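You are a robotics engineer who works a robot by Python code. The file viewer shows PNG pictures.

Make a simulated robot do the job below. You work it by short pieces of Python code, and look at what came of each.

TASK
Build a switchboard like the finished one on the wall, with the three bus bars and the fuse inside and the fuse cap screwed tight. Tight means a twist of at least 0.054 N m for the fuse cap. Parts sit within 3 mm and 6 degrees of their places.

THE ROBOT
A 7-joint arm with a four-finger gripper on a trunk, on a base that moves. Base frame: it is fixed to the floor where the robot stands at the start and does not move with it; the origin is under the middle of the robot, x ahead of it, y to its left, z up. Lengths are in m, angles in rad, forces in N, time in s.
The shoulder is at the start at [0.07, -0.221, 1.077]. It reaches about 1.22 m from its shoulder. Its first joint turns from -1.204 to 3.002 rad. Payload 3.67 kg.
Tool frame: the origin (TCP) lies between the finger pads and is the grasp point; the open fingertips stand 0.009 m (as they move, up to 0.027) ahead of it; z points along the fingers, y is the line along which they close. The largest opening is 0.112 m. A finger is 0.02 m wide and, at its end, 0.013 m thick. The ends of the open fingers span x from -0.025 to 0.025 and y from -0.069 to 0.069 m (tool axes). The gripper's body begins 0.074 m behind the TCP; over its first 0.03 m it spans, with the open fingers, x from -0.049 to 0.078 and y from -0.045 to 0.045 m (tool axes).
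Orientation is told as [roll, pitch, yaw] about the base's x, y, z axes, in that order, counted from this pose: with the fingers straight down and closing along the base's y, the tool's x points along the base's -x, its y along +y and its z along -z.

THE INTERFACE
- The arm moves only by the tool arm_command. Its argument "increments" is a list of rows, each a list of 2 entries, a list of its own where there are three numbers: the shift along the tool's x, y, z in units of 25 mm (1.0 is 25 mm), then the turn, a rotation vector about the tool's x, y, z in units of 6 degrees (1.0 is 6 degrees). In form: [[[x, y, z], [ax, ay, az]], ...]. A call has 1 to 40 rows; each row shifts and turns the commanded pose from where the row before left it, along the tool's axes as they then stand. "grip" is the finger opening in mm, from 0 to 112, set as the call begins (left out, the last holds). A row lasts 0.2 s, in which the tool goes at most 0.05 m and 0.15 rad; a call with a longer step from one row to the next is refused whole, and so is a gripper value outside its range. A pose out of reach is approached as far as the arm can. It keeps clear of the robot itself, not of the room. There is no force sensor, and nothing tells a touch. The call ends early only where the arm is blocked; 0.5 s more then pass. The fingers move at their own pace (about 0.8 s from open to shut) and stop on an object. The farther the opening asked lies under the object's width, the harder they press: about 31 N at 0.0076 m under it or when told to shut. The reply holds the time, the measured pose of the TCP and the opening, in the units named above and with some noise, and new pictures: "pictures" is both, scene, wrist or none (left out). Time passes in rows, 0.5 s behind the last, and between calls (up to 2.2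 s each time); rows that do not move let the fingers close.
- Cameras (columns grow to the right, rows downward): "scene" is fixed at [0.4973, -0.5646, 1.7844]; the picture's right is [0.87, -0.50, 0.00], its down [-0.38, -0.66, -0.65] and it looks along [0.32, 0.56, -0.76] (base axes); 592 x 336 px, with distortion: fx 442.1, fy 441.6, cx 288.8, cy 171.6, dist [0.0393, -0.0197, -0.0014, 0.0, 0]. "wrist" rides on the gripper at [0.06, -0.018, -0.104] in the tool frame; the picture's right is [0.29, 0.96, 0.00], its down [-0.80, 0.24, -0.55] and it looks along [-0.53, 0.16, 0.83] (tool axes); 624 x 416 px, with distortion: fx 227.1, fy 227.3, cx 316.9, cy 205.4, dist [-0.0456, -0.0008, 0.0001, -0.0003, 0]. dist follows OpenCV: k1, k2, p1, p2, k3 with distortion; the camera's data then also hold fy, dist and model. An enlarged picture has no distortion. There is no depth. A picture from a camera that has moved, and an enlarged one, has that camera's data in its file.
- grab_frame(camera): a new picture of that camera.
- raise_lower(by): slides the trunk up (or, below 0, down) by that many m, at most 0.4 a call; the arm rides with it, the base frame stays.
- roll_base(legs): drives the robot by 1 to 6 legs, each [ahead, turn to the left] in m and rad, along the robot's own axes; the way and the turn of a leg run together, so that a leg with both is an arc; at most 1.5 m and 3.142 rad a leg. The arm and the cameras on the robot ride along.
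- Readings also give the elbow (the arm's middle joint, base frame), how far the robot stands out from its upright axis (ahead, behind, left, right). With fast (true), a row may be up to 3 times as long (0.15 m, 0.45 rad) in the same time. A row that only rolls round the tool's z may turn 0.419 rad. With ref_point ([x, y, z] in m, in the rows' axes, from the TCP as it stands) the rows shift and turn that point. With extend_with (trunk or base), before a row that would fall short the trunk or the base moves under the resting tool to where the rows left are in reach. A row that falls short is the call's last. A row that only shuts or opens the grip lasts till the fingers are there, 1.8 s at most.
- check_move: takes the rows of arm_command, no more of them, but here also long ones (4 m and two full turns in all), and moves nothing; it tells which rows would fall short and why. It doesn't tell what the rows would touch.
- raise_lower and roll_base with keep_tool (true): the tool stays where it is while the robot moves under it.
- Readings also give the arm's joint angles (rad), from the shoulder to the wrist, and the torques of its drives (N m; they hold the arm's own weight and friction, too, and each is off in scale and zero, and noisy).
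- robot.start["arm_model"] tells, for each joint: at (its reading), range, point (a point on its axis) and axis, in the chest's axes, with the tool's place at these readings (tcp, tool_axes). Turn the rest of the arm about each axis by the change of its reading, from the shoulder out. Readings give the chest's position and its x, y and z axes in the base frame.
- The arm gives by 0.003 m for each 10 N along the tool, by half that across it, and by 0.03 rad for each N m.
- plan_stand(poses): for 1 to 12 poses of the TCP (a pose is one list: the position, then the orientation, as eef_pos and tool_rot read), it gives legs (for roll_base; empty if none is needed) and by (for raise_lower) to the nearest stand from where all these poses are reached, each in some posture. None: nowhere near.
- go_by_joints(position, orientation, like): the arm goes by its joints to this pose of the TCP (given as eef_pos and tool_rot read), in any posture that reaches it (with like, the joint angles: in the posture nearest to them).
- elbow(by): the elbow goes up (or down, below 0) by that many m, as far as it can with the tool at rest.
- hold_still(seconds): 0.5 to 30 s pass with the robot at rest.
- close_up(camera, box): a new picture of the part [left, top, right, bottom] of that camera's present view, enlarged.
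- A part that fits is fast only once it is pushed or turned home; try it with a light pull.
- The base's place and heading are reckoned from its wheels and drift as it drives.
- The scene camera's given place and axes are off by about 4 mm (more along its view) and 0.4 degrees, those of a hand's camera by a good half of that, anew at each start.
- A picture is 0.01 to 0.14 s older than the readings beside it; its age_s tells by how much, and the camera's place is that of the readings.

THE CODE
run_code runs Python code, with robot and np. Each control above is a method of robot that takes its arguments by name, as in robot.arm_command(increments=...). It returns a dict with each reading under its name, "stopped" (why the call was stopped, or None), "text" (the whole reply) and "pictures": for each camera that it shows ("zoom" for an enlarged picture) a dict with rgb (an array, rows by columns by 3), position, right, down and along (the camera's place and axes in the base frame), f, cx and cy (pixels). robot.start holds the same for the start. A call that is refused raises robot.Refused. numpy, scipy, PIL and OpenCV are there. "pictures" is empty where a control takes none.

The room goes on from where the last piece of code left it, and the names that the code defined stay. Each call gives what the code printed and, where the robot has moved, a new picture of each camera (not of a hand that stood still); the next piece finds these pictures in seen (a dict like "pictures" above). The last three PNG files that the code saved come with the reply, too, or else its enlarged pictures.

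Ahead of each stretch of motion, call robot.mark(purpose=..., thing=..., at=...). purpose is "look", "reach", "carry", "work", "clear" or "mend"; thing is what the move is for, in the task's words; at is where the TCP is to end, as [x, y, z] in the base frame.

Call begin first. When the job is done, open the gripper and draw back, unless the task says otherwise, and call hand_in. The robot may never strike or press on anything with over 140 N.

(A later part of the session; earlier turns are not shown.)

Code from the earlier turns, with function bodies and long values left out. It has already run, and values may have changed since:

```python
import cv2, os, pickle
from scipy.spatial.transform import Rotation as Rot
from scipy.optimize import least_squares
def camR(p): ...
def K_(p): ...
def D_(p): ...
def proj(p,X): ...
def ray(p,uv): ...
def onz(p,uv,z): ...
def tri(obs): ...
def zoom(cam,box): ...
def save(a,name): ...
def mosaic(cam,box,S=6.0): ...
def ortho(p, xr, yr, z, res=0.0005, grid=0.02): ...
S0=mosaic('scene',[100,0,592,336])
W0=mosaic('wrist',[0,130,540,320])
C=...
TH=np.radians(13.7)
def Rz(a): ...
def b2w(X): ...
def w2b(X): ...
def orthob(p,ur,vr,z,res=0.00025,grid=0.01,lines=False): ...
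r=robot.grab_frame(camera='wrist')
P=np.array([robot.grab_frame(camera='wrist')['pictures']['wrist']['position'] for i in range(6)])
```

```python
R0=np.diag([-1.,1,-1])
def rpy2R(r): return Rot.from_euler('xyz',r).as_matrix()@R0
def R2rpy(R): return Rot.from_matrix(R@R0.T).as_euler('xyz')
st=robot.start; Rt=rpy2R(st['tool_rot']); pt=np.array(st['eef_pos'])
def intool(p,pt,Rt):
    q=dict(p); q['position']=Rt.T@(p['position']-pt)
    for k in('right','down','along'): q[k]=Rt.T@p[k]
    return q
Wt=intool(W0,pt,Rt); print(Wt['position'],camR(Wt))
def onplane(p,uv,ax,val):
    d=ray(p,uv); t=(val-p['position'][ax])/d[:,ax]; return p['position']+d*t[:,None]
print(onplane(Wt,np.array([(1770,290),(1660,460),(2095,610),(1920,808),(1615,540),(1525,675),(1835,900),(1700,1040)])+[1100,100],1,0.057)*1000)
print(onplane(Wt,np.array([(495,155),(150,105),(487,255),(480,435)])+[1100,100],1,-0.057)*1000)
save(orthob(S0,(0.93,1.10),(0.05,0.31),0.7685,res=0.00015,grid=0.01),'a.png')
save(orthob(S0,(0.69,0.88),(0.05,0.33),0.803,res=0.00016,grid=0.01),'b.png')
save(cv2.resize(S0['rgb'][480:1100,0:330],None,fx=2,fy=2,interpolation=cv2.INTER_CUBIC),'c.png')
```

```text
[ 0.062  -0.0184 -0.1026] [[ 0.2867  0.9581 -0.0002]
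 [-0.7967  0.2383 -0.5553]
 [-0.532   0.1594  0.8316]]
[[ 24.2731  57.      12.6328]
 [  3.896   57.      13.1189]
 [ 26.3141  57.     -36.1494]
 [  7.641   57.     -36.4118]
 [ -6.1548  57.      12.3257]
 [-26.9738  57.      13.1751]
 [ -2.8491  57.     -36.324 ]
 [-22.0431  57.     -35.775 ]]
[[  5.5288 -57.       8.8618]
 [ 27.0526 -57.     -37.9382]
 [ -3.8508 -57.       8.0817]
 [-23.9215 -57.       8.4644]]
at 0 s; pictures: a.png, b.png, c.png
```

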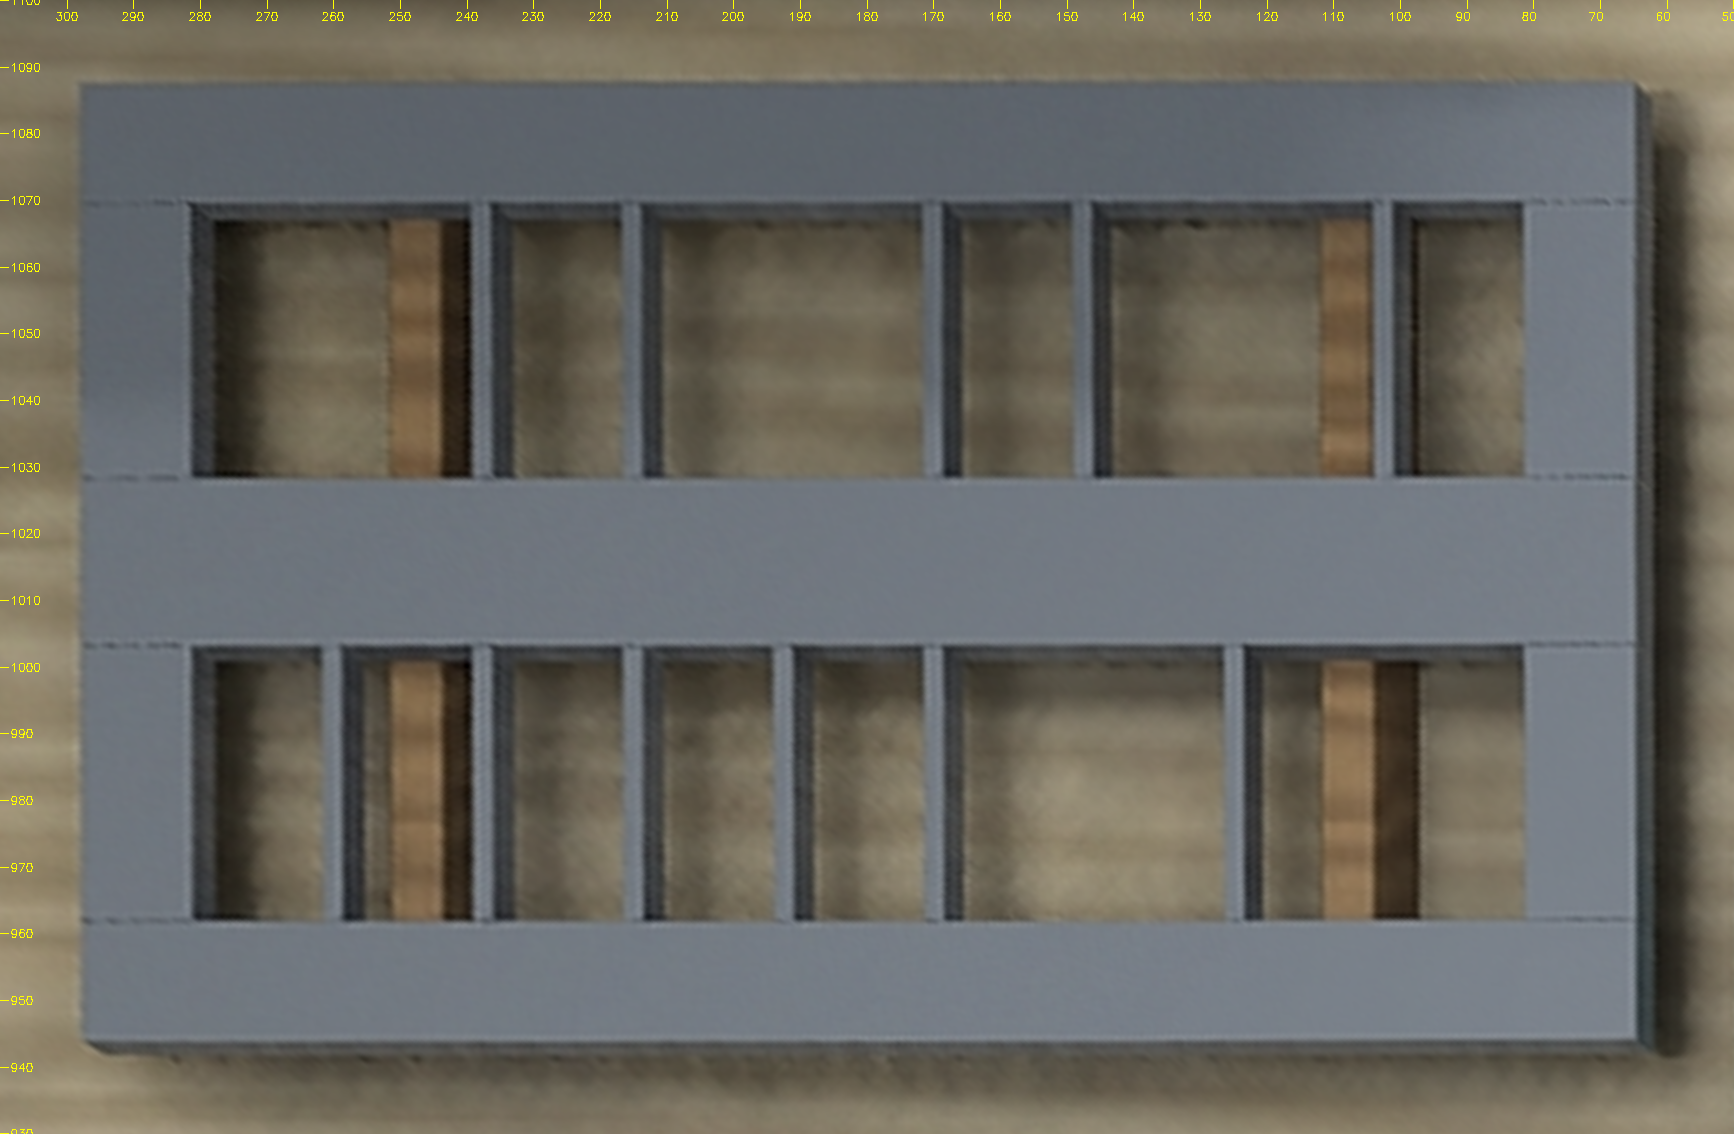

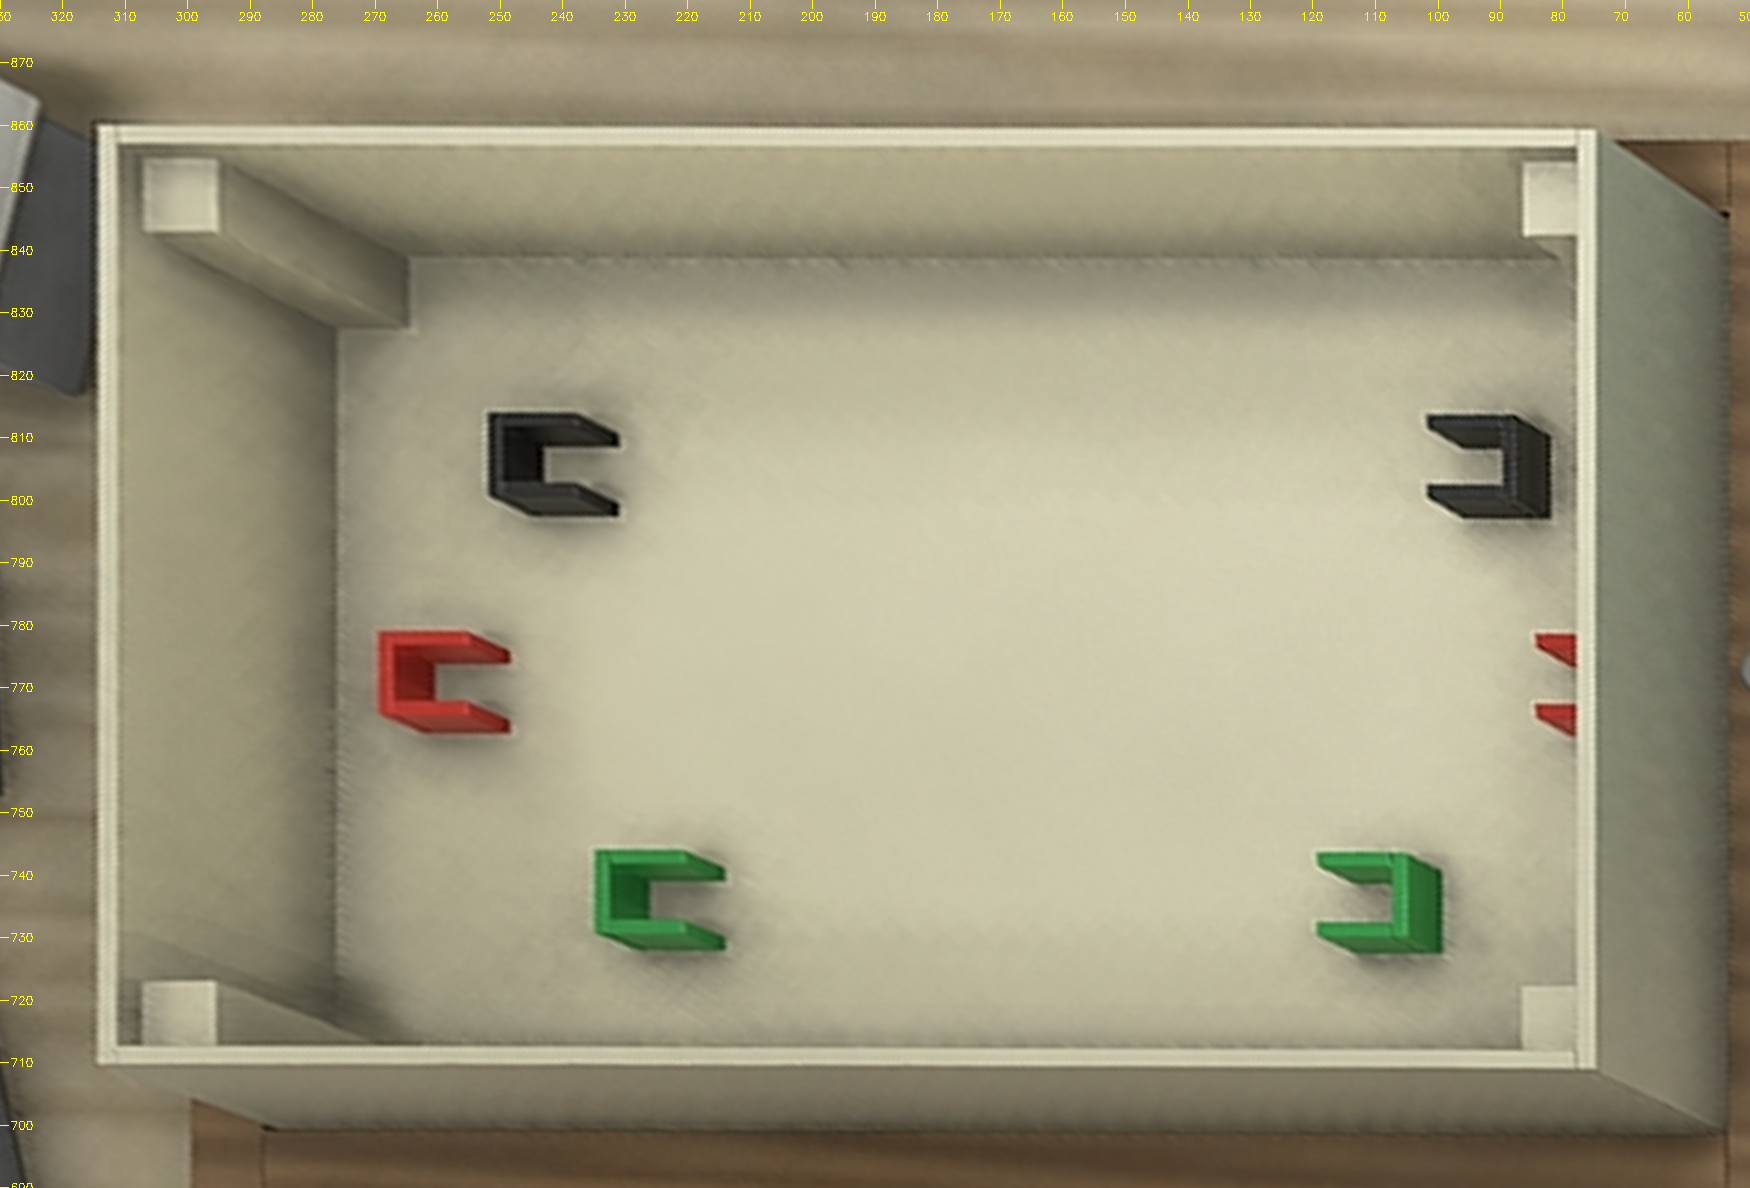

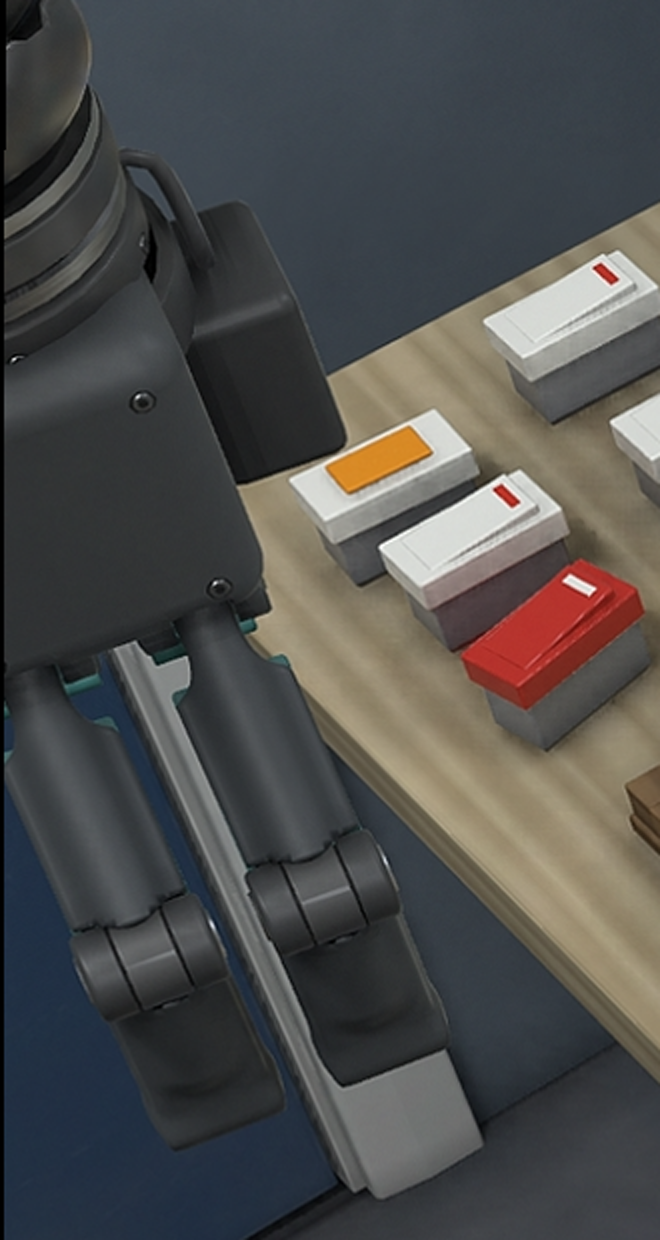

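```python
AM=robot.start['arm_model']; q_at=np.array(AM['at']); Pj=np.array(AM['point']); Aj=np.array(AM['axis']); Aj/=np.linalg.norm(Aj,axis=1,keepdims=True)
QR=np.array(AM['range']); T0=np.array(AM['tcp']); RT0=np.array(AM['tool_axes']).T
def fk(q,full=False):
    R=np.eye(3); t=np.zeros(3); pts=[];axs=[]
    for i in range(7):
        pts.append(R@Pj[i]+t); axs.append(R@Aj[i])
        Ri=Rot.from_rotvec(Aj[i]*(q[i]-q_at[i])).as_matrix()
        t=R@(Pj[i]-Ri@Pj[i])+t; R=R@Ri
    p=R@T0+t; Rr=R@RT0
    if full:
        pts=np.array(pts);axs=np.array(axs)
        J=np.vstack([np.cross(axs,p-pts).T,axs.T]); return p,Rr,pts,J
    return p,Rr
def ik(p,R,q0,it=60):
    q=np.array(q0,float)
    for _ in range(it):
        pp,RR,pts,J=fk(q,True); e=np.r_[p-pp,Rot.from_matrix(R@RR.T).as_rotvec()]
        if np.linalg.norm(e)<1e-5: break
        dq=J.T@np.linalg.solve(J@J.T+1e-4*np.eye(6),e); dq*=min(1,0.25/np.abs(dq).max())
        q=np.clip(q+dq,QR[:,0]+0.02,QR[:,1]-0.02)
    return q,np.linalg.norm(e)
def Rb(yaw,tx=0,ty=0):
    # tool orientation in bench axes: yaw (deg), then lean about the tool's own x / y (deg)
    return Rz(np.radians(yaw))@R0@Rot.from_rotvec([np.radians(tx),0,0]).as_matrix()@Rot.from_rotvec([0,np.radians(ty),0]).as_matrix()
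targets=[('green',(1.065,.41,.79),-90),('box',(.785,.19,.80),-90),('ind',(.71,.46,.81),-90),('sock',(.88,.5,.81),-70),('grid',(1.015,.18,.79),-90),('cover',(.85,-.035,.8),0),('cap',(.79,-.315,.8),-90),('sw',(.8,-.365,.81),-11),('so3',(.73,-.385,.81),-215),('so3b',(.73,-.385,.81),-35),('2pin',(1.09,-.642,.81),-39)]
def evalstand(cu,cv,phi,h):
    q=q_at.copy(); Rc=Rz(np.radians(phi)); c=np.array([cu,cv,h]); out=[]
    for n,p,yaw in targets:
        q,e=ik(Rc.T@(np.array(p)-c),Rc.T@Rb(yaw),q,150)
        pts=fk(q,True)[2]
        print('  %6s'%n,np.round(q,2),'err %.3f'%e,'elbow',np.round(Rc@pts[3]+c,2))
for s in [(0.30,0.07,0,1.077),(0.28,0.075,30,1.077),(0.28,0.075,44,1.077)]:
    print(s); evalstand(*s)
poses=[list(b2w(p))+list(R2rpy(Rz(TH)@Rb(y))) for n,p,y in targets if n!='so3']
print(robot.plan_stand(poses=[[float(x) for x in p] for p in poses])['text'])
```

```text
(0.3, 0.07, 0, 1.077)
   green [ 1.97 -0.38  0.72  1.08 -0.63 -1.02  2.57] err 0.000 elbow [0.82 0.06 1.24]
     box [ 2.46 -0.21  0.68  2.15 -0.73 -0.42  2.91] err 0.000 elbow [ 0.71 -0.02  1.45]
     ind [ 2.46 -0.38  0.97  1.76 -0.52 -0.64  2.98] err 0.165 elbow [0.68 0.07 1.43]
    sock [ 1.96 -0.38  1.07  1.34 -1.   -1.08  2.7 ] err 0.000 elbow [0.81 0.07 1.24]
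    grid [ 2.03  0.11  0.85  1.66 -1.07 -0.93  2.79] err 0.000 elbow [ 0.85 -0.18  1.28]
   cover [ 2.13  0.6   0.79  2.25 -1.44 -0.96  1.43] err 0.000 elbow [ 0.76 -0.42  1.29]
     cap [ 2.58  1.27  0.31  2.35 -1.58 -1.2   2.48] err 0.000 elbow [ 0.49 -0.65  1.2 ]
      sw [ 2.72  1.41  0.23  2.29 -1.58 -1.33  0.96] err 0.000 elbow [ 0.44 -0.66  1.15]
     so3 [ 2.68  1.86  0.48  2.4  -1.74 -1.76 -1.85] err 0.000 elbow [ 0.34 -0.65  0.95]
    so3b [ 2.88  2.01  0.38  2.4  -1.8  -1.94  1.26] err 0.000 elbow [ 0.35 -0.63  0.87]
    2pin [ 2.95  2.01 -0.06  1.57 -1.99 -1.99  0.71] err 0.827 elbow [ 0.36 -0.62  0.85]
(0.28, 0.075, 30, 1.077)
   green [ 2.19 -0.3  -0.12  1.48  0.4  -0.75  1.97] err 0.000 elbow [0.75 0.26 1.34]
     box [ 2.57 -0.16  0.1   2.4   0.49 -0.18  1.78] err 0.000 elbow [0.67 0.15 1.49]
     ind [ 2.54 -0.38  0.48  2.    0.02 -0.44  2.67] err 0.000 elbow [0.6  0.25 1.45]
    sock [ 2.32 -0.22  0.36  1.68 -0.21 -0.64  2.32] err 0.000 elbow [0.73 0.22 1.4 ]
    grid [ 2.39  0.16  0.01  1.94 -0.27 -0.45  2.24] err 0.000 elbow [0.82 0.04 1.43]
   cover [ 2.68  0.42 -0.27  2.46 -1.16 -0.26  1.23] err 0.000 elbow [ 0.77 -0.15  1.48]
     cap [ 2.95  0.55 -1.06  2.44 -0.61 -0.15  1.56] err 0.003 elbow [ 0.69 -0.29  1.49]
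      sw [ 2.95  0.55 -1.14  2.36 -0.19 -0.21 -0.31] err 0.004 elbow [ 0.68 -0.29  1.49]
     so3 [ 2.95  0.55 -1.32  2.44 -0.37 -0.16 -2.98] err 0.129 elbow [ 0.68 -0.3   1.49]
    so3b [ 2.71  0.47 -1.3   2.44  1.13 -0.33 -1.29] err 0.000 elbow [ 0.75 -0.21  1.48]
    2pin [ 2.11  0.75 -1.19  1.26  0.88 -1.05 -0.53] err 0.000 elbow [ 0.91 -0.25  1.25]
(0.28, 0.075, 44, 1.077)
   green [ 2.24 -0.09 -0.25  1.64  0.41 -0.66  1.91] err 0.000 elbow [0.77 0.29 1.37]
     box [ 2.58  0.03 -0.12  2.49  0.47 -0.08  1.75] err 0.025 elbow [0.72 0.16 1.5 ]
     ind [ 2.57 -0.38  0.21  2.14  0.51 -0.4   2.25] err 0.000 elbow [0.55 0.31 1.46]
    sock [ 2.39 -0.22  0.03  1.83  0.26 -0.55  1.94] err 0.000 elbow [0.67 0.31 1.42]
    grid [ 2.45  0.19 -0.33  2.06  0.19 -0.37  1.78] err 0.000 elbow [0.81 0.13 1.45]
   cover [ 2.75  0.41 -0.68  2.49 -0.74 -0.07  0.73] err 0.052 elbow [ 0.79 -0.06  1.5 ]
     cap [ 2.95  0.57 -1.48  2.43  0.79 -0.19  0.07] err 0.012 elbow [ 0.76 -0.2   1.49]
      sw [ 2.95  0.58 -1.55  2.34  0.71 -0.29 -1.29] err 0.000 elbow [ 0.76 -0.21  1.48]
     so3 [ 2.95  0.5  -1.73  2.42 -0.42 -0.2  -2.98] err 0.381 elbow [ 0.74 -0.18  1.51]
    so3b [ 2.88  0.6  -1.71  2.41  1.12 -0.37 -1.4 ] err 0.000 elbow [ 0.78 -0.2   1.47]
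    2pin [ 2.37  1.01 -1.48  1.23  0.83 -1.04 -0.56] err 0.000 elbow [ 0.93 -0.25  1.25]
legs: [[0.0, 0.464], [0.3354, 0.0], [0.0, 0.059]]
by: 0.0
at 0 s; pictures: scene, wrist
```

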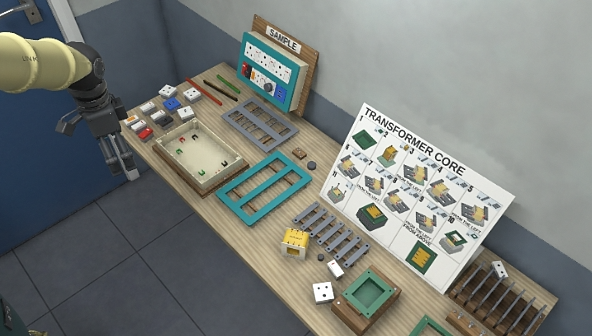

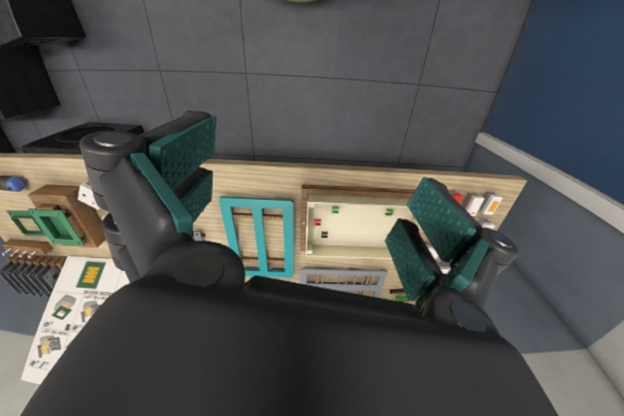

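```python
for a,b in [((213,781),(2072,402)),((191,752),(2147,409)),((262,716),(2090,522))]:
    X,e=tri([(S0,a),(W0,np.array(b)+[1100,100])]); print(w2b(X),e)
print('floor left',w2b(onz(S0,[(240,1060),(5,1180),(470,470)],0)))
for s in [(0.167,0.031,35,1.077),(0.19,0.027,30,1.077)]:
    print(s); evalstand(*s)
save(orthob(S0,(0.66,0.98),(0.31,0.55),0.7865,res=0.00025,grid=0.01),'a.png')
save(orthob(S0,(0.94,1.12),(0.29,0.57),0.7685,res=0.0002,grid=0.01),'b.png')
```

```text
[0.6952 0.4229 0.7726] [np.float64(0.0015012306409475803), np.float64(0.0015012306409471553)]
[0.6994 0.4549 0.7683] [np.float64(0.002095882547013447), np.float64(0.0020958825470133945)]
[0.7418 0.448  0.7754] [np.float64(8.202663481205529e-05), np.float64(8.202663481176112e-05)]
floor left [[0.7967 0.9373 0.    ]
 [0.5842 0.9586 0.    ]
 [1.4099 1.4856 0.    ]]
(0.167, 0.031, 35, 1.077)
   green [ 2.02 -0.16 -0.23  1.12  0.35 -0.94  2.01] err 0.000 elbow [0.7  0.23 1.27]
     box [ 2.48 -0.11 -0.08  2.18  0.43 -0.34  1.79] err 0.000 elbow [0.6  0.13 1.46]
     ind [ 2.43 -0.38  0.21  1.81  0.27 -0.57  2.36] err 0.000 elbow [0.51 0.25 1.42]
    sock [ 2.21 -0.22  0.11  1.41  0.06 -0.78  2.04] err 0.000 elbow [0.63 0.23 1.35]
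    grid [ 2.28  0.14 -0.14  1.67  0.03 -0.61  1.96] err 0.000 elbow [0.73 0.06 1.38]
   cover [ 2.63  0.48 -0.28  2.23 -0.77 -0.37  0.86] err 0.000 elbow [ 0.7  -0.17  1.46]
     cap [ 2.86  0.57 -0.95  2.28 -0.31 -0.26  1.43] err 0.000 elbow [ 0.64 -0.28  1.48]
      sw [ 2.95  0.61 -1.04  2.2  -0.37 -0.33  0.02] err 0.000 elbow [ 0.62 -0.32  1.47]
     so3 [ 2.95  0.57 -1.18  2.31 -0.18 -0.24 -2.98] err 0.023 elbow [ 0.61 -0.31  1.49]
    so3b [ 2.47  0.39 -1.21  2.31  1.18 -0.54 -1.09] err 0.000 elbow [ 0.73 -0.12  1.44]
    2pin [ 1.99  0.83 -1.17  1.01  0.9  -1.17 -0.35] err 0.000 elbow [ 0.83 -0.27  1.2 ]
(0.19, 0.027, 30, 1.077)
   green [ 2.02 -0.26 -0.19  1.11  0.35 -0.95  2.04] err 0.000 elbow [0.7  0.21 1.26]
     box [ 2.49 -0.2   0.02  2.17  0.45 -0.35  1.81] err 0.000 elbow [0.6  0.13 1.46]
     ind [ 2.43 -0.38  0.36  1.78  0.06 -0.57  2.56] err 0.000 elbow [0.55 0.22 1.42]
    sock [ 2.19 -0.23  0.28  1.38 -0.14 -0.8   2.2 ] err 0.000 elbow [0.67 0.2  1.34]
    grid [ 2.28  0.13  0.02  1.67 -0.17 -0.61  2.15] err 0.000 elbow [0.76 0.02 1.38]
   cover [ 2.6   0.49 -0.11  2.24 -0.96 -0.43  1.07] err 0.000 elbow [ 0.72 -0.21  1.45]
     cap [ 2.85  0.56 -0.82  2.31 -0.57 -0.25  1.7 ] err 0.000 elbow [ 0.64 -0.31  1.48]
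      sw [ 2.95  0.61 -0.91  2.25 -0.62 -0.34  0.27] err 0.000 elbow [ 0.61 -0.36  1.47]
     so3 [ 2.95  0.55 -1.06  2.36 -0.4  -0.22 -2.76] err 0.002 elbow [ 0.6  -0.34  1.49]
    so3b [ 2.56  0.36 -1.09  2.36  1.07 -0.41 -1.  ] err 0.000 elbow [ 0.71 -0.18  1.47]
    2pin [ 2.02  0.72 -1.1   1.1   0.85 -1.11 -0.35] err 0.000 elbow [ 0.84 -0.28  1.22]
at 0 s; pictures: a.png, b.png
```

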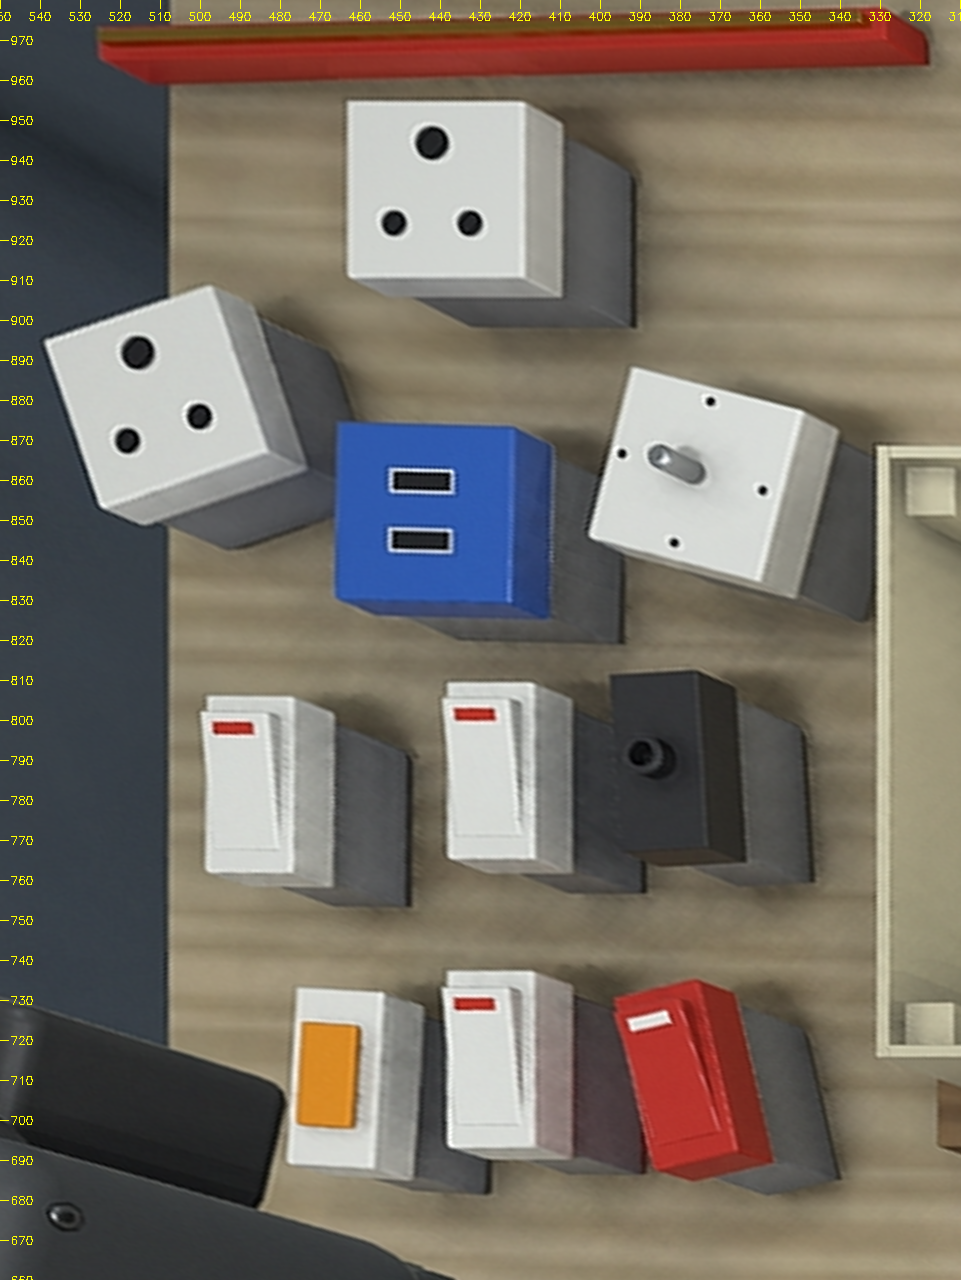

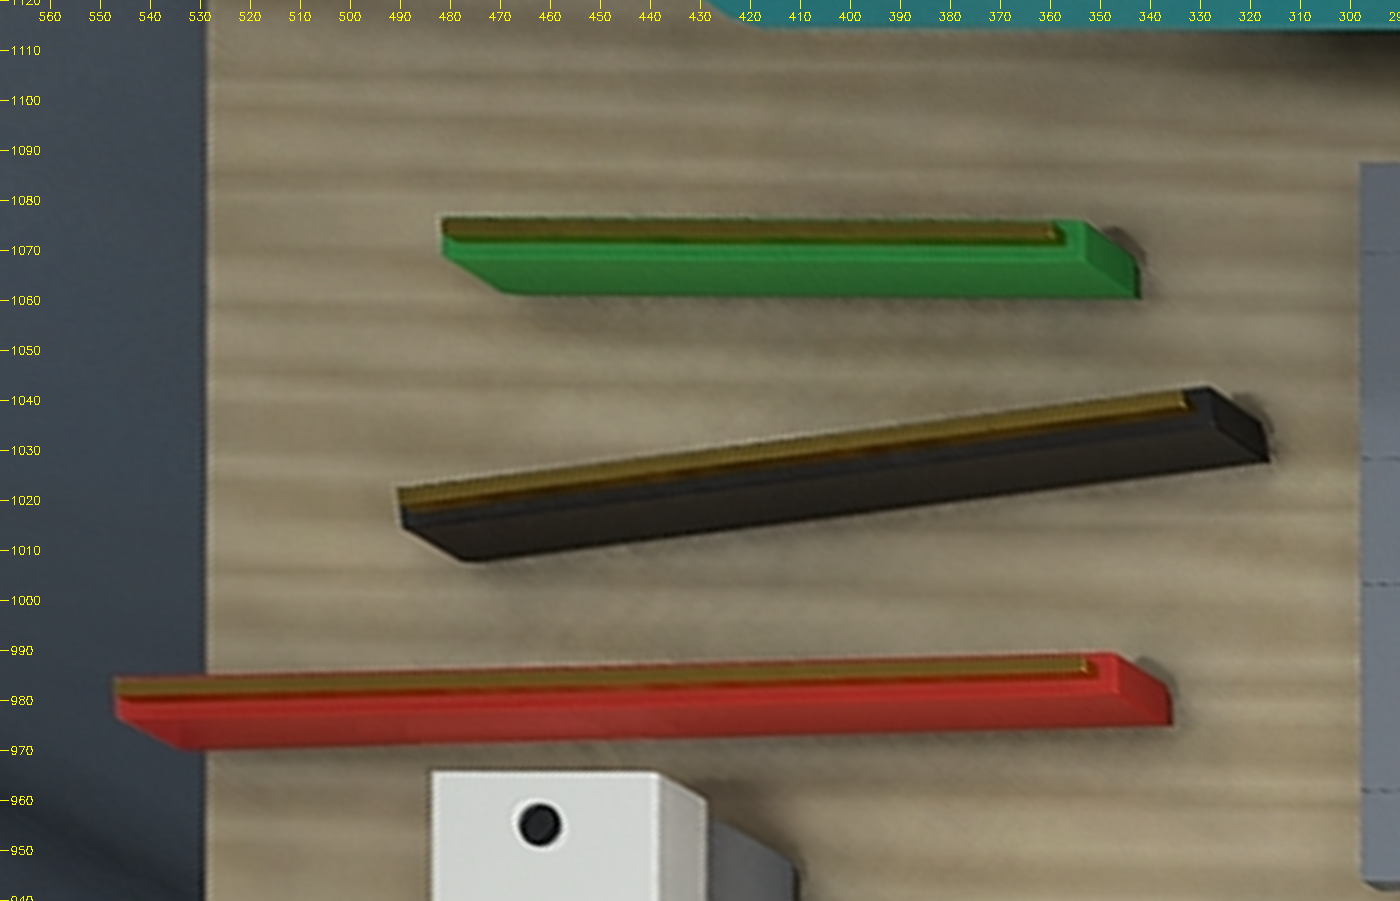

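```python
from scipy.spatial.transform import Slerp
from scipy.interpolate import CubicSpline, PchipInterpolator
LOG=[]
class G: pass
def meas(r): return w2b(r['eef_pos']), Rz(-TH)@rpy2R(r['tool_rot'])
def yawof(R): 
    e=np.degrees(Rot.from_matrix(R@R0.T).as_euler('xyz')); return e
def rows_from(poses):
    p,R=G.p.copy(),G.R.copy(); rows=[]
    for pn,Rn in poses:
        rows.append([[float(x) for x in R.T@(pn-p)/0.025],[float(x) for x in Rot.from_matrix(R.T@Rn).as_rotvec()/np.radians(6)]]); p,R=pn,Rn
    return rows
def mark(purpose,thing,at): robot.mark(purpose=purpose,thing=thing,at=[float(x) for x in b2w(at)])
def report(r):
    p,R=meas(r)
    print('t %.1f'%r['clock'],'stop',r['stopped'],'p',np.round(p*1000,1),'err',np.round((p-G.p)*1000,1),'rot err',np.round(np.degrees(Rot.from_matrix(R@G.R.T).as_rotvec()),2),'open %.1f'%(r['opening']*1000))
    print('  q',np.round(r['joint angles'],2),'tau',np.round(r['joint torques'],2),'chest z %.4f'%r['chest position'][2])
def send(poses,grip=None,pics='both',quiet=False):
    rows=rows_from(poses); kw={}
    if grip is not None: kw['grip']=float(grip)
    for i in range(0,len(rows),40):
        r=robot.arm_command(increments=rows[i:i+40],pictures=pics if i+40>=len(rows) else 'none',**kw)
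        if r['stopped']: print('STOPPED',r['text']); break
    G.p,G.R=np.array(poses[-1][0]),np.array(poses[-1][1]); G.r=r
    LOG.append((G.p.copy(),G.R.copy(),{k:v for k,v in r.items() if k!='pictures'},{k:v for k,v in r['pictures'].get('wrist',{}).items() if k!='rgb'}))
    if not quiet: report(r)
    return r
# sample's face, by its known size
for u in (1.07,1.08,1.09,1.10):
    d=ray(S0,[(861,191),(1199,392),(1121,671),(818,456)])@Rz(TH); o=w2b(S0['position']); X=o+d*((u-o[0])/d[:,0])[:,None]; print(u,np.round(X[:,1:],3).tolist())
mark('reach','black bus bar',(0.46,0.47,1.07))
r=robot.roll_base(legs=[[0.19,0.815]]); print(r['text'])
G.p,G.R=meas(r); G.r=r; print(G.p,yawof(G.R))
```

```text
1.07 [[0.295, 1.031], [0.05, 1.039], [0.103, 0.831], [0.358, 0.829]]
1.08 [[0.308, 1.02], [0.06, 1.028], [0.114, 0.818], [0.372, 0.816]]
1.09 [[0.321, 1.01], [0.07, 1.018], [0.125, 0.805], [0.387, 0.803]]
1.1 [[0.335, 1.0], [0.079, 1.007], [0.135, 0.791], [0.401, 0.79]]
clock: 3.0
eef_pos: [0.3668, 0.5712, 1.0703]
tool_rot: [-0.002, 0.001, 0.802]
opening: 0.1118
joint angles: [2.84, -0.168, 0.817, 1.901, -0.136, -0.918, 0.908]
joint torques: [28.39, 19.14, 1.31, -14.31, 0.15, 0.11, -0.06]
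elbow: [0.4218, 0.1701, 1.5535]
trunk travel left (down, up): [-0.525, 0.315]
robot x, y, heading: [0.1704, 0.0714, 0.802]
stands out: [0.564, 0.28, 0.3, 0.3]
chest position: [0.1702, 0.0711, 1.0764]
chest axes: [[0.6947, 0.7193, -0.0001], [-0.7193, 0.6947, 0.0003], [0.0002, -0.0001, 1.0]]
[0.4916 0.4681 1.0703] [-0.1146  0.0573 32.2512]
at 3 s; pictures: scene, wrist
```

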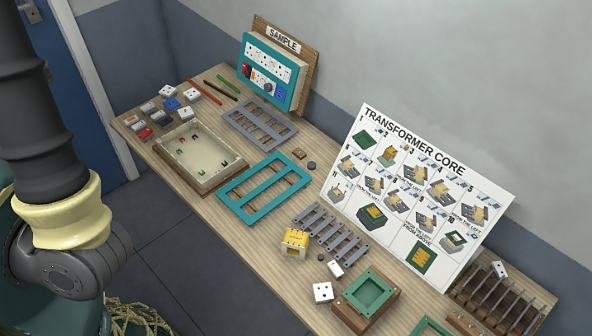

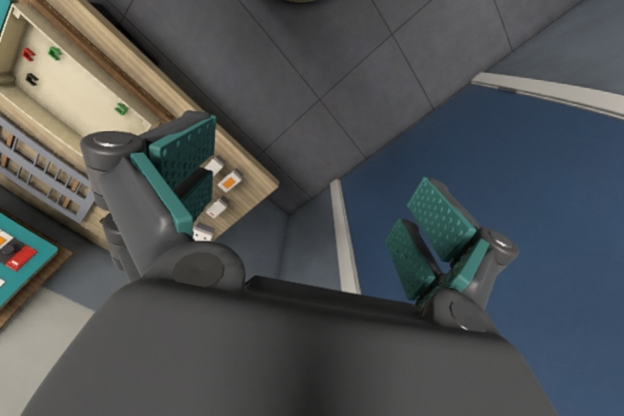

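```python
def tobench(p):
    q=dict(p); q['position']=w2b(p['position'])
    for k in('right','down','along'): q[k]=w2b(p[k])
    return q
SB=tobench(S0); WB0=tobench(W0)
uv=np.array([(863,186),(1201,389),(1122,676),(816,459)])
def f(x):
    c=x[:3]; a=x[3]; up=np.array([np.sin(a),0,np.cos(a)]); l=np.array([0,1,0])
    X=[c+l*.124+up*x[4]/2,c-l*.124+up*x[4]/2,c-l*.124-up*x[4]/2,c+l*.124-up*x[4]/2]; f.X=np.array(X)
    return (proj(SB,X)-uv).ravel()
s=least_squares(f,[1.08,.2,.9,0.1,0.16]); print(s.x,s.fun); f(s.x); print(f.X)
W1=tobench(mosaic('wrist',[0,0,300,330])); W1['tool']=(G.p.copy(),G.R.copy())
print(intool(W1,G.p,G.R)['position'],camR(intool(W1,G.p,G.R)))
save(W1['rgb'][:2100,:1800],'a.png'); print(W1['rgb'].shape)
```

```text
[1.069  0.1984 0.9376 0.3253 0.1589] [ 2.9009 -3.7123 -2.7316  3.3396 -0.1688  1.1813  0.2705 -1.2122]
[[1.0944 0.3224 1.0129]
 [1.0944 0.0744 1.0129]
 [1.0436 0.0744 0.8623]
 [1.0436 0.3224 0.8623]]
[ 0.0596 -0.0184 -0.1048] [[ 0.2907  0.9568 -0.0018]
 [-0.796   0.2407 -0.5555]
 [-0.531   0.1629  0.8315]]
(2504, 2380, 3)
at 3 s; pictures: none, as the robot has not moved
```

View /workdir/runs/start0/a.png

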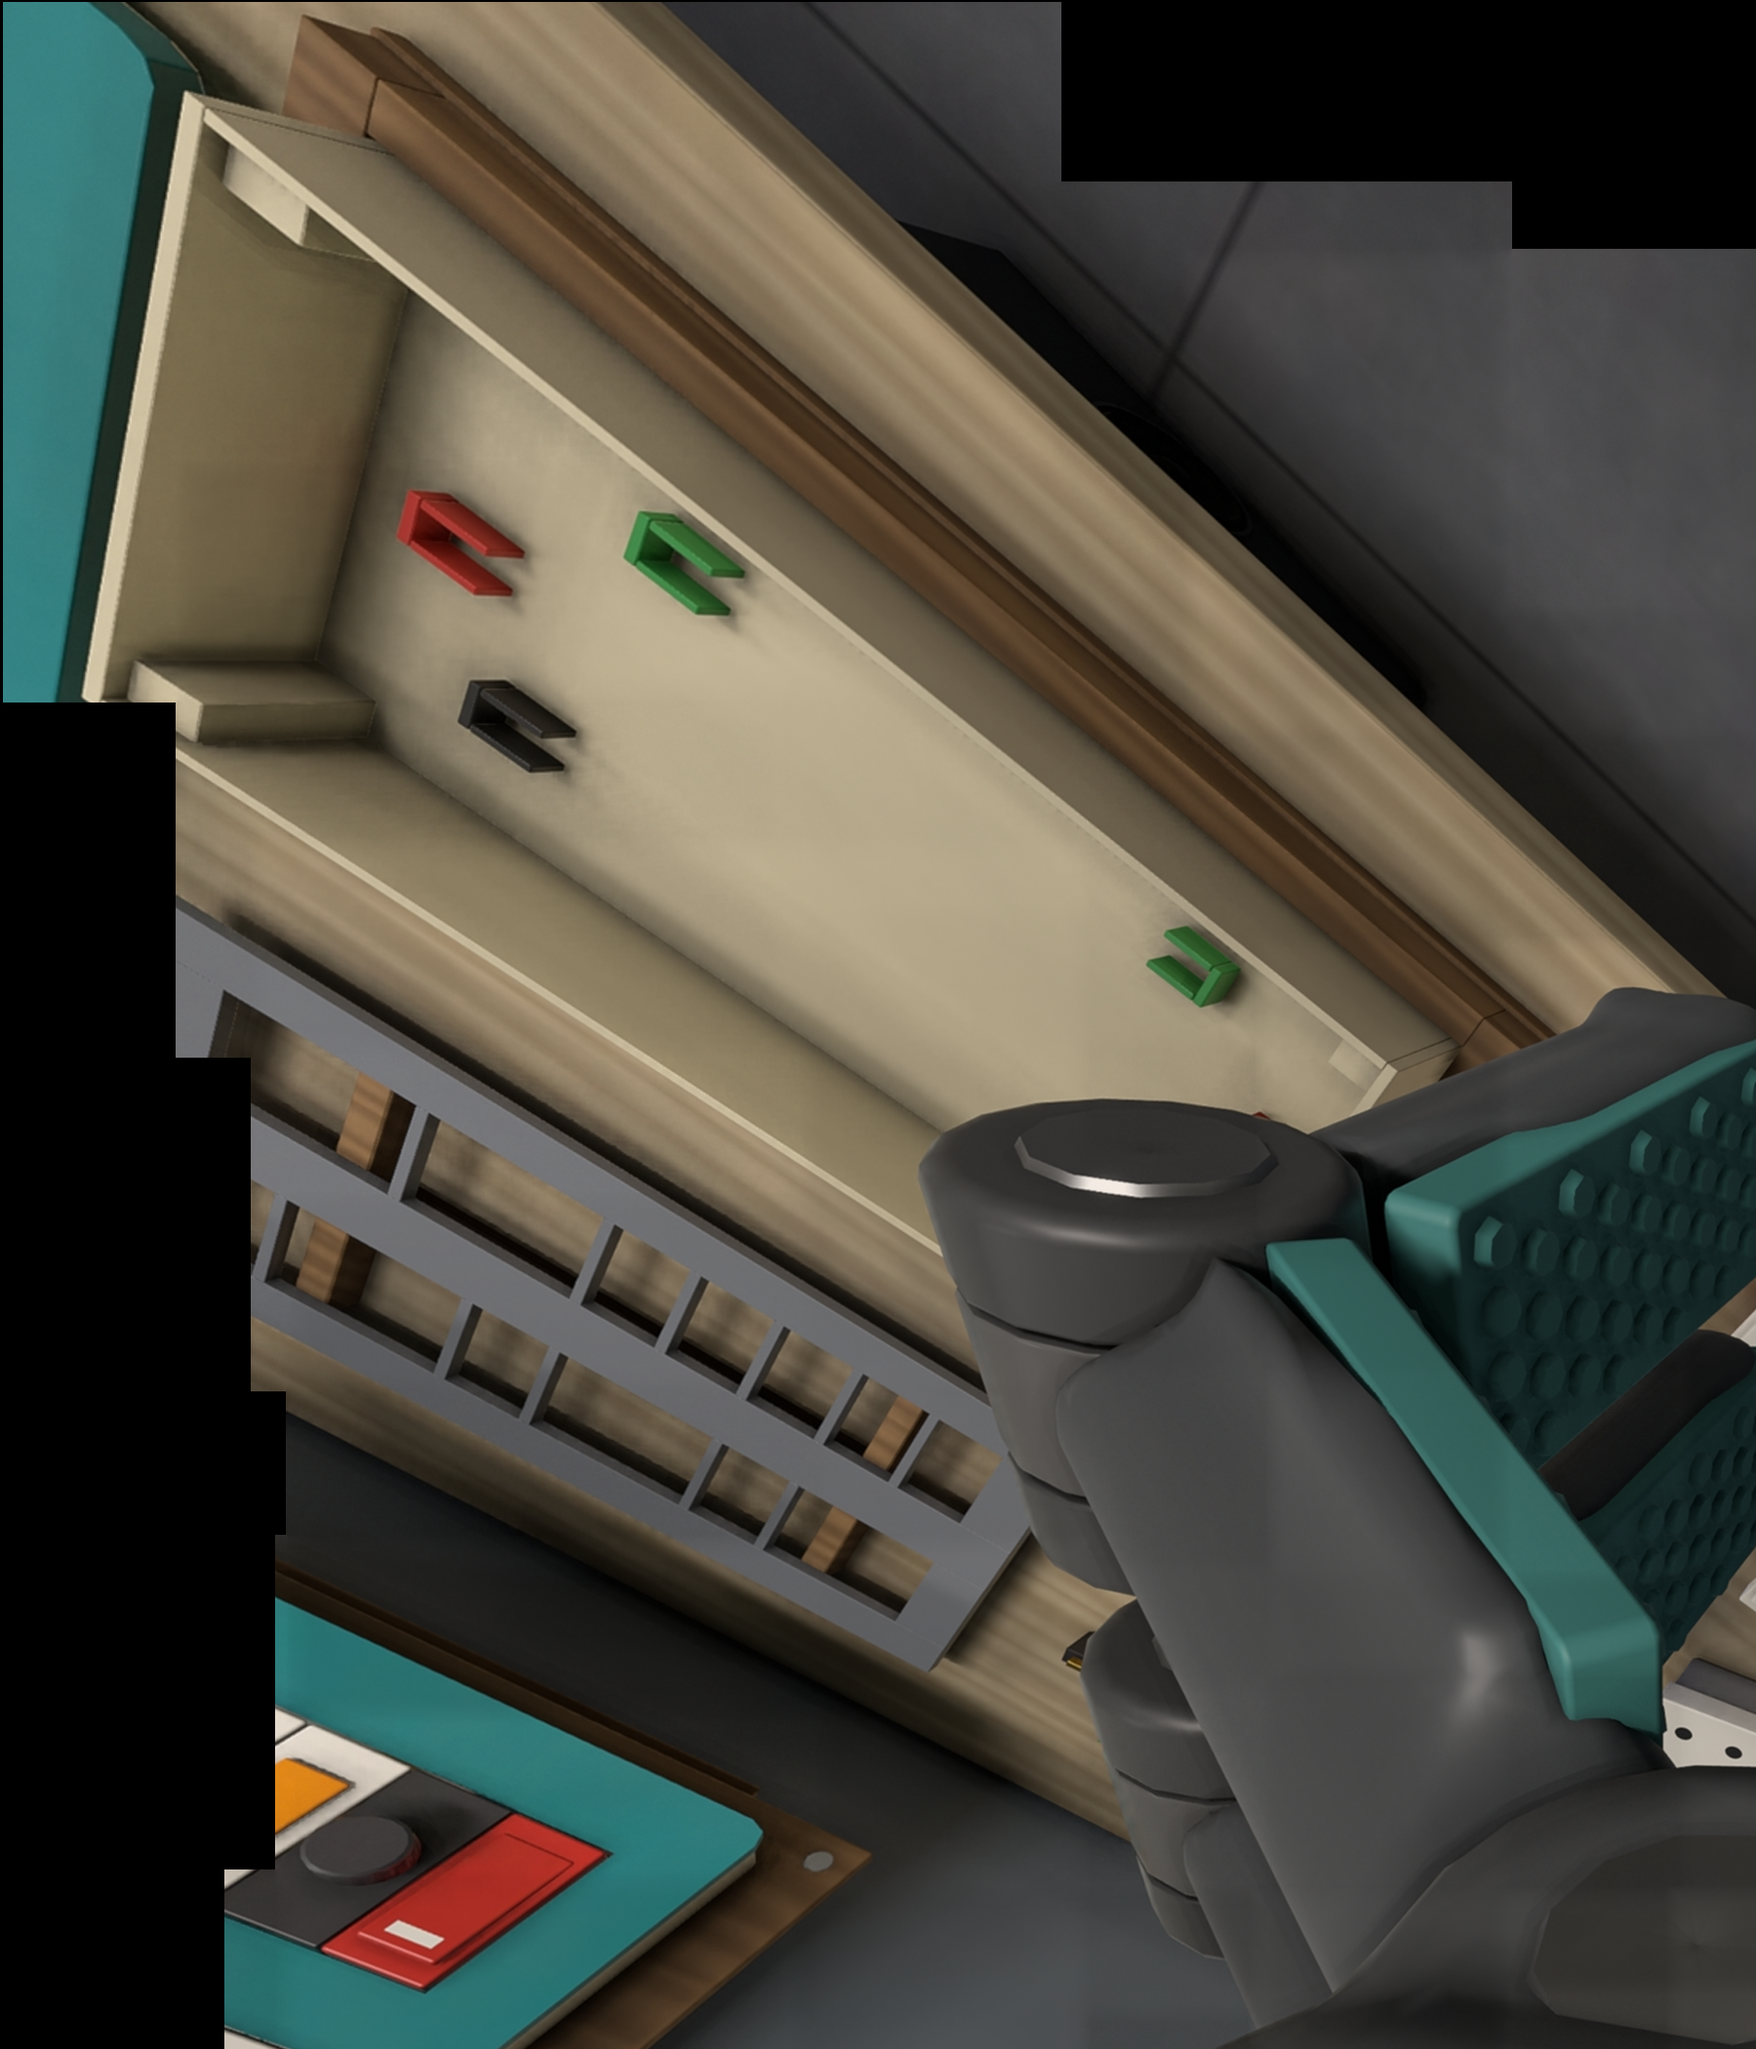

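```python
k=1800/1776
for n,a,b in [('box_nr',(608,1098),(189,93)),('box_fr',(855,938),(84,708)),('box_nl',(335,836),(1412,1083)),('grid_fl',(915,575),(941,1690)),('redBL',(847,440),(614,1875)),('redTL',(861,363),(430,2008)),('coverBL',(816,459),(777,1850)),('redTR',(885,377),(326,1972))]:
    X,e=tri([(SB,a),(W1,np.array(b)*k)]); print(n,X,np.round(e,4))
```

```text
box_nr [0.7099 0.0734 0.8065] [0.0014 0.0014]
box_fr [0.8602 0.0727 0.8062] [0.0018 0.0018]
box_nl [0.7112 0.3124 0.805 ] [0.0015 0.0015]
grid_fl [1.0844 0.2938 0.7738] [0.0014 0.0014]
redBL [1.0449 0.293  0.8927] [0.0023 0.0023]
redTL [1.0588 0.293  0.9346] [0.0012 0.0012]
coverBL [1.0378 0.3139 0.8718] [0.0021 0.0021]
redTR [1.0584 0.2725 0.936 ] [0.0007 0.0007]
at 3 s; pictures: none, as the robot has not moved
```

```python
def plan(wps,v=0.2,w=0.7,blend=0.04,ramp=2.0):
    # wps: (p,R) or (p,R,vmax of the leg that ends there); rounded corners, eased ends
    P=[G.p]+[np.array(x[0],float) for x in wps]; Rs=[G.R]+[x[1] for x in wps]; V=[x[2] if len(x)>2 else v for x in wps]
    n=len(wps); L=[np.linalg.norm(P[i+1]-P[i]) for i in range(n)]
    def lin(s):
        i=min(int(s),n-1); t=s-i
        return P[i]*(1-t)+P[i+1]*t
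    rv=[Rot.from_matrix(Rs[i].T@Rs[i+1]).as_rotvec() for i in range(n)]
    def rot(s):
        i=min(int(s),n-1); return Rs[i]@Rot.from_rotvec(rv[i]*(s-i)).as_matrix()
    bl=blend if np.iterable(blend) else [blend]*n
    S=np.linspace(0,n,200*n+1); PP=np.array([lin(s) for s in S])
    for i in range(1,n):
        a=min(0.5,bl[i-1]/max(L[i-1],1e-9)); b=min(0.5,bl[i-1]/max(L[i],1e-9))
        if a<=0 or b<=0: continue
        A,B=lin(i-a),lin(i+b)
        for j in np.where((S>i-a)&(S<i+b))[0]:
            t=0.5*(S[j]-(i-a))/a if S[j]<=i else 0.5+0.5*(S[j]-i)/b
            PP[j]=(1-t)**2*A+2*t*(1-t)*P[i]+t*t*B
    seg=np.minimum(((S[1:]+S[:-1])/2).astype(int),n-1)
    dt=np.maximum(np.linalg.norm(np.diff(PP,axis=0),axis=1)/np.array(V)[seg],np.array([np.linalg.norm(x) for x in rv])[seg]*np.diff(S)/w)+1e-9
    T=np.r_[0,np.cumsum(dt)]; N=max(1,int(np.ceil(T[-1]/0.2)))
    while True:
        k=np.arange(N); sp=np.minimum(1,np.minimum((k+1)/(ramp+1),(N-k)/(ramp+1)))
        if sp.sum()*0.2>=T[-1]-1e-6: break
        N+=1
    tt=np.cumsum(sp)/sp.sum()*T[-1]; ss=np.interp(tt,T,S)
    out=[(np.array([np.interp(s,S,PP[:,a]) for a in range(3)]),rot(s)) for s in ss]
    out[-1]=(P[-1],Rs[-1]); return out
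def chk(poses):
    t=robot.check_move(increments=rows_from(poses)[:40])['text']; print(t[:500])
def go(wps,grip=None,hold=0,pics='both',quiet=False,**kw):
    ps=plan(wps,**kw); ps+= [ps[-1]]*hold
    return send(ps,grip,pics,quiet)
wps=[((0.80,0.44,1.0),Rb(-50)),((1.024,0.405,0.86),Rb(-82.6))]
ps=plan(wps,blend=0.1); print(len(ps)); chk(ps)
mark('reach','black bus bar',wps[-1][0])
r=send(ps,grip=22)
```

```text
19
every row is in reach
t 7.1 stop None p [1023.9  406.7  859.9] err [-0.1  1.7 -0.1] rot err [-0.13  0.1   0.26] open 22.2
  q [ 2.19 -0.16 -0.04  1.27  0.15 -0.92  2.02] tau [ 59.12   3.02  -3.09 -14.38   0.02   0.07  -0.07] chest z 1.0761
at 7 s; pictures: scene, wrist
```

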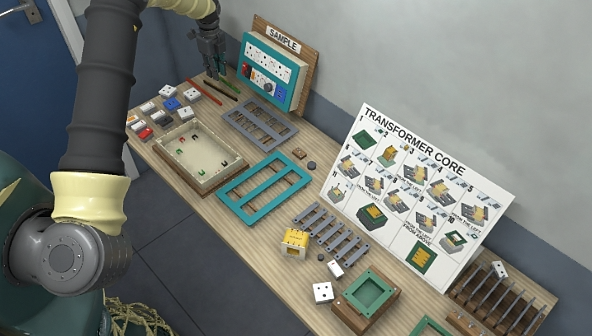

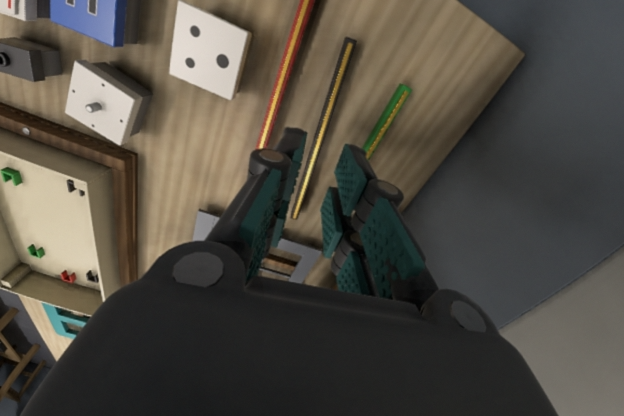

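```python
def wview(box=(0,0,624,330),S=6.0):
    W=tobench(mosaic('wrist',box,S)); W['cmd']=(G.p.copy(),G.R.copy()); W['meas']=meas(G.r); W['open']=G.r['opening']; W['q']=np.array(G.r['joint angles']); return W
def sview(c,hw=50,hh=45):
    u,v=proj(tobench(robot.start['pictures']['scene']),c)[0]
    return tobench(mosaic('scene',[max(0,u-hw),max(0,v-hh),min(592,u+hw),min(336,v+hh)]))
W2=wview((0,0,540,320)); S2=sview((1.024,0.405,0.9),55,60)
for W in (W2,): 
    t=intool(W,*W['meas']); print(t['position'],camR(t)); t=intool(W,*W['cmd']); print(t['position'],camR(t))
print(W2['rgb'].shape,S2['rgb'].shape)
save(W2['rgb'][300:2000,1700:3200],'a.png'); save(cv2.resize(S2['rgb'],None,fx=2,fy=2,interpolation=cv2.INTER_CUBIC),'b.png')
```

```text
[ 0.0607 -0.0188 -0.104 ] [[ 0.2863  0.9581 -0.0003]
 [-0.7973  0.238  -0.5547]
 [-0.5314  0.1591  0.832 ]]
[ 0.0625 -0.0187 -0.1038] [[ 0.2906  0.9568  0.0022]
 [-0.7951  0.2427 -0.5558]
 [-0.5323  0.1599  0.8313]]
(2431, 3980, 3) (711, 666, 3)
at 7 s; pictures: a.png, b.png
```

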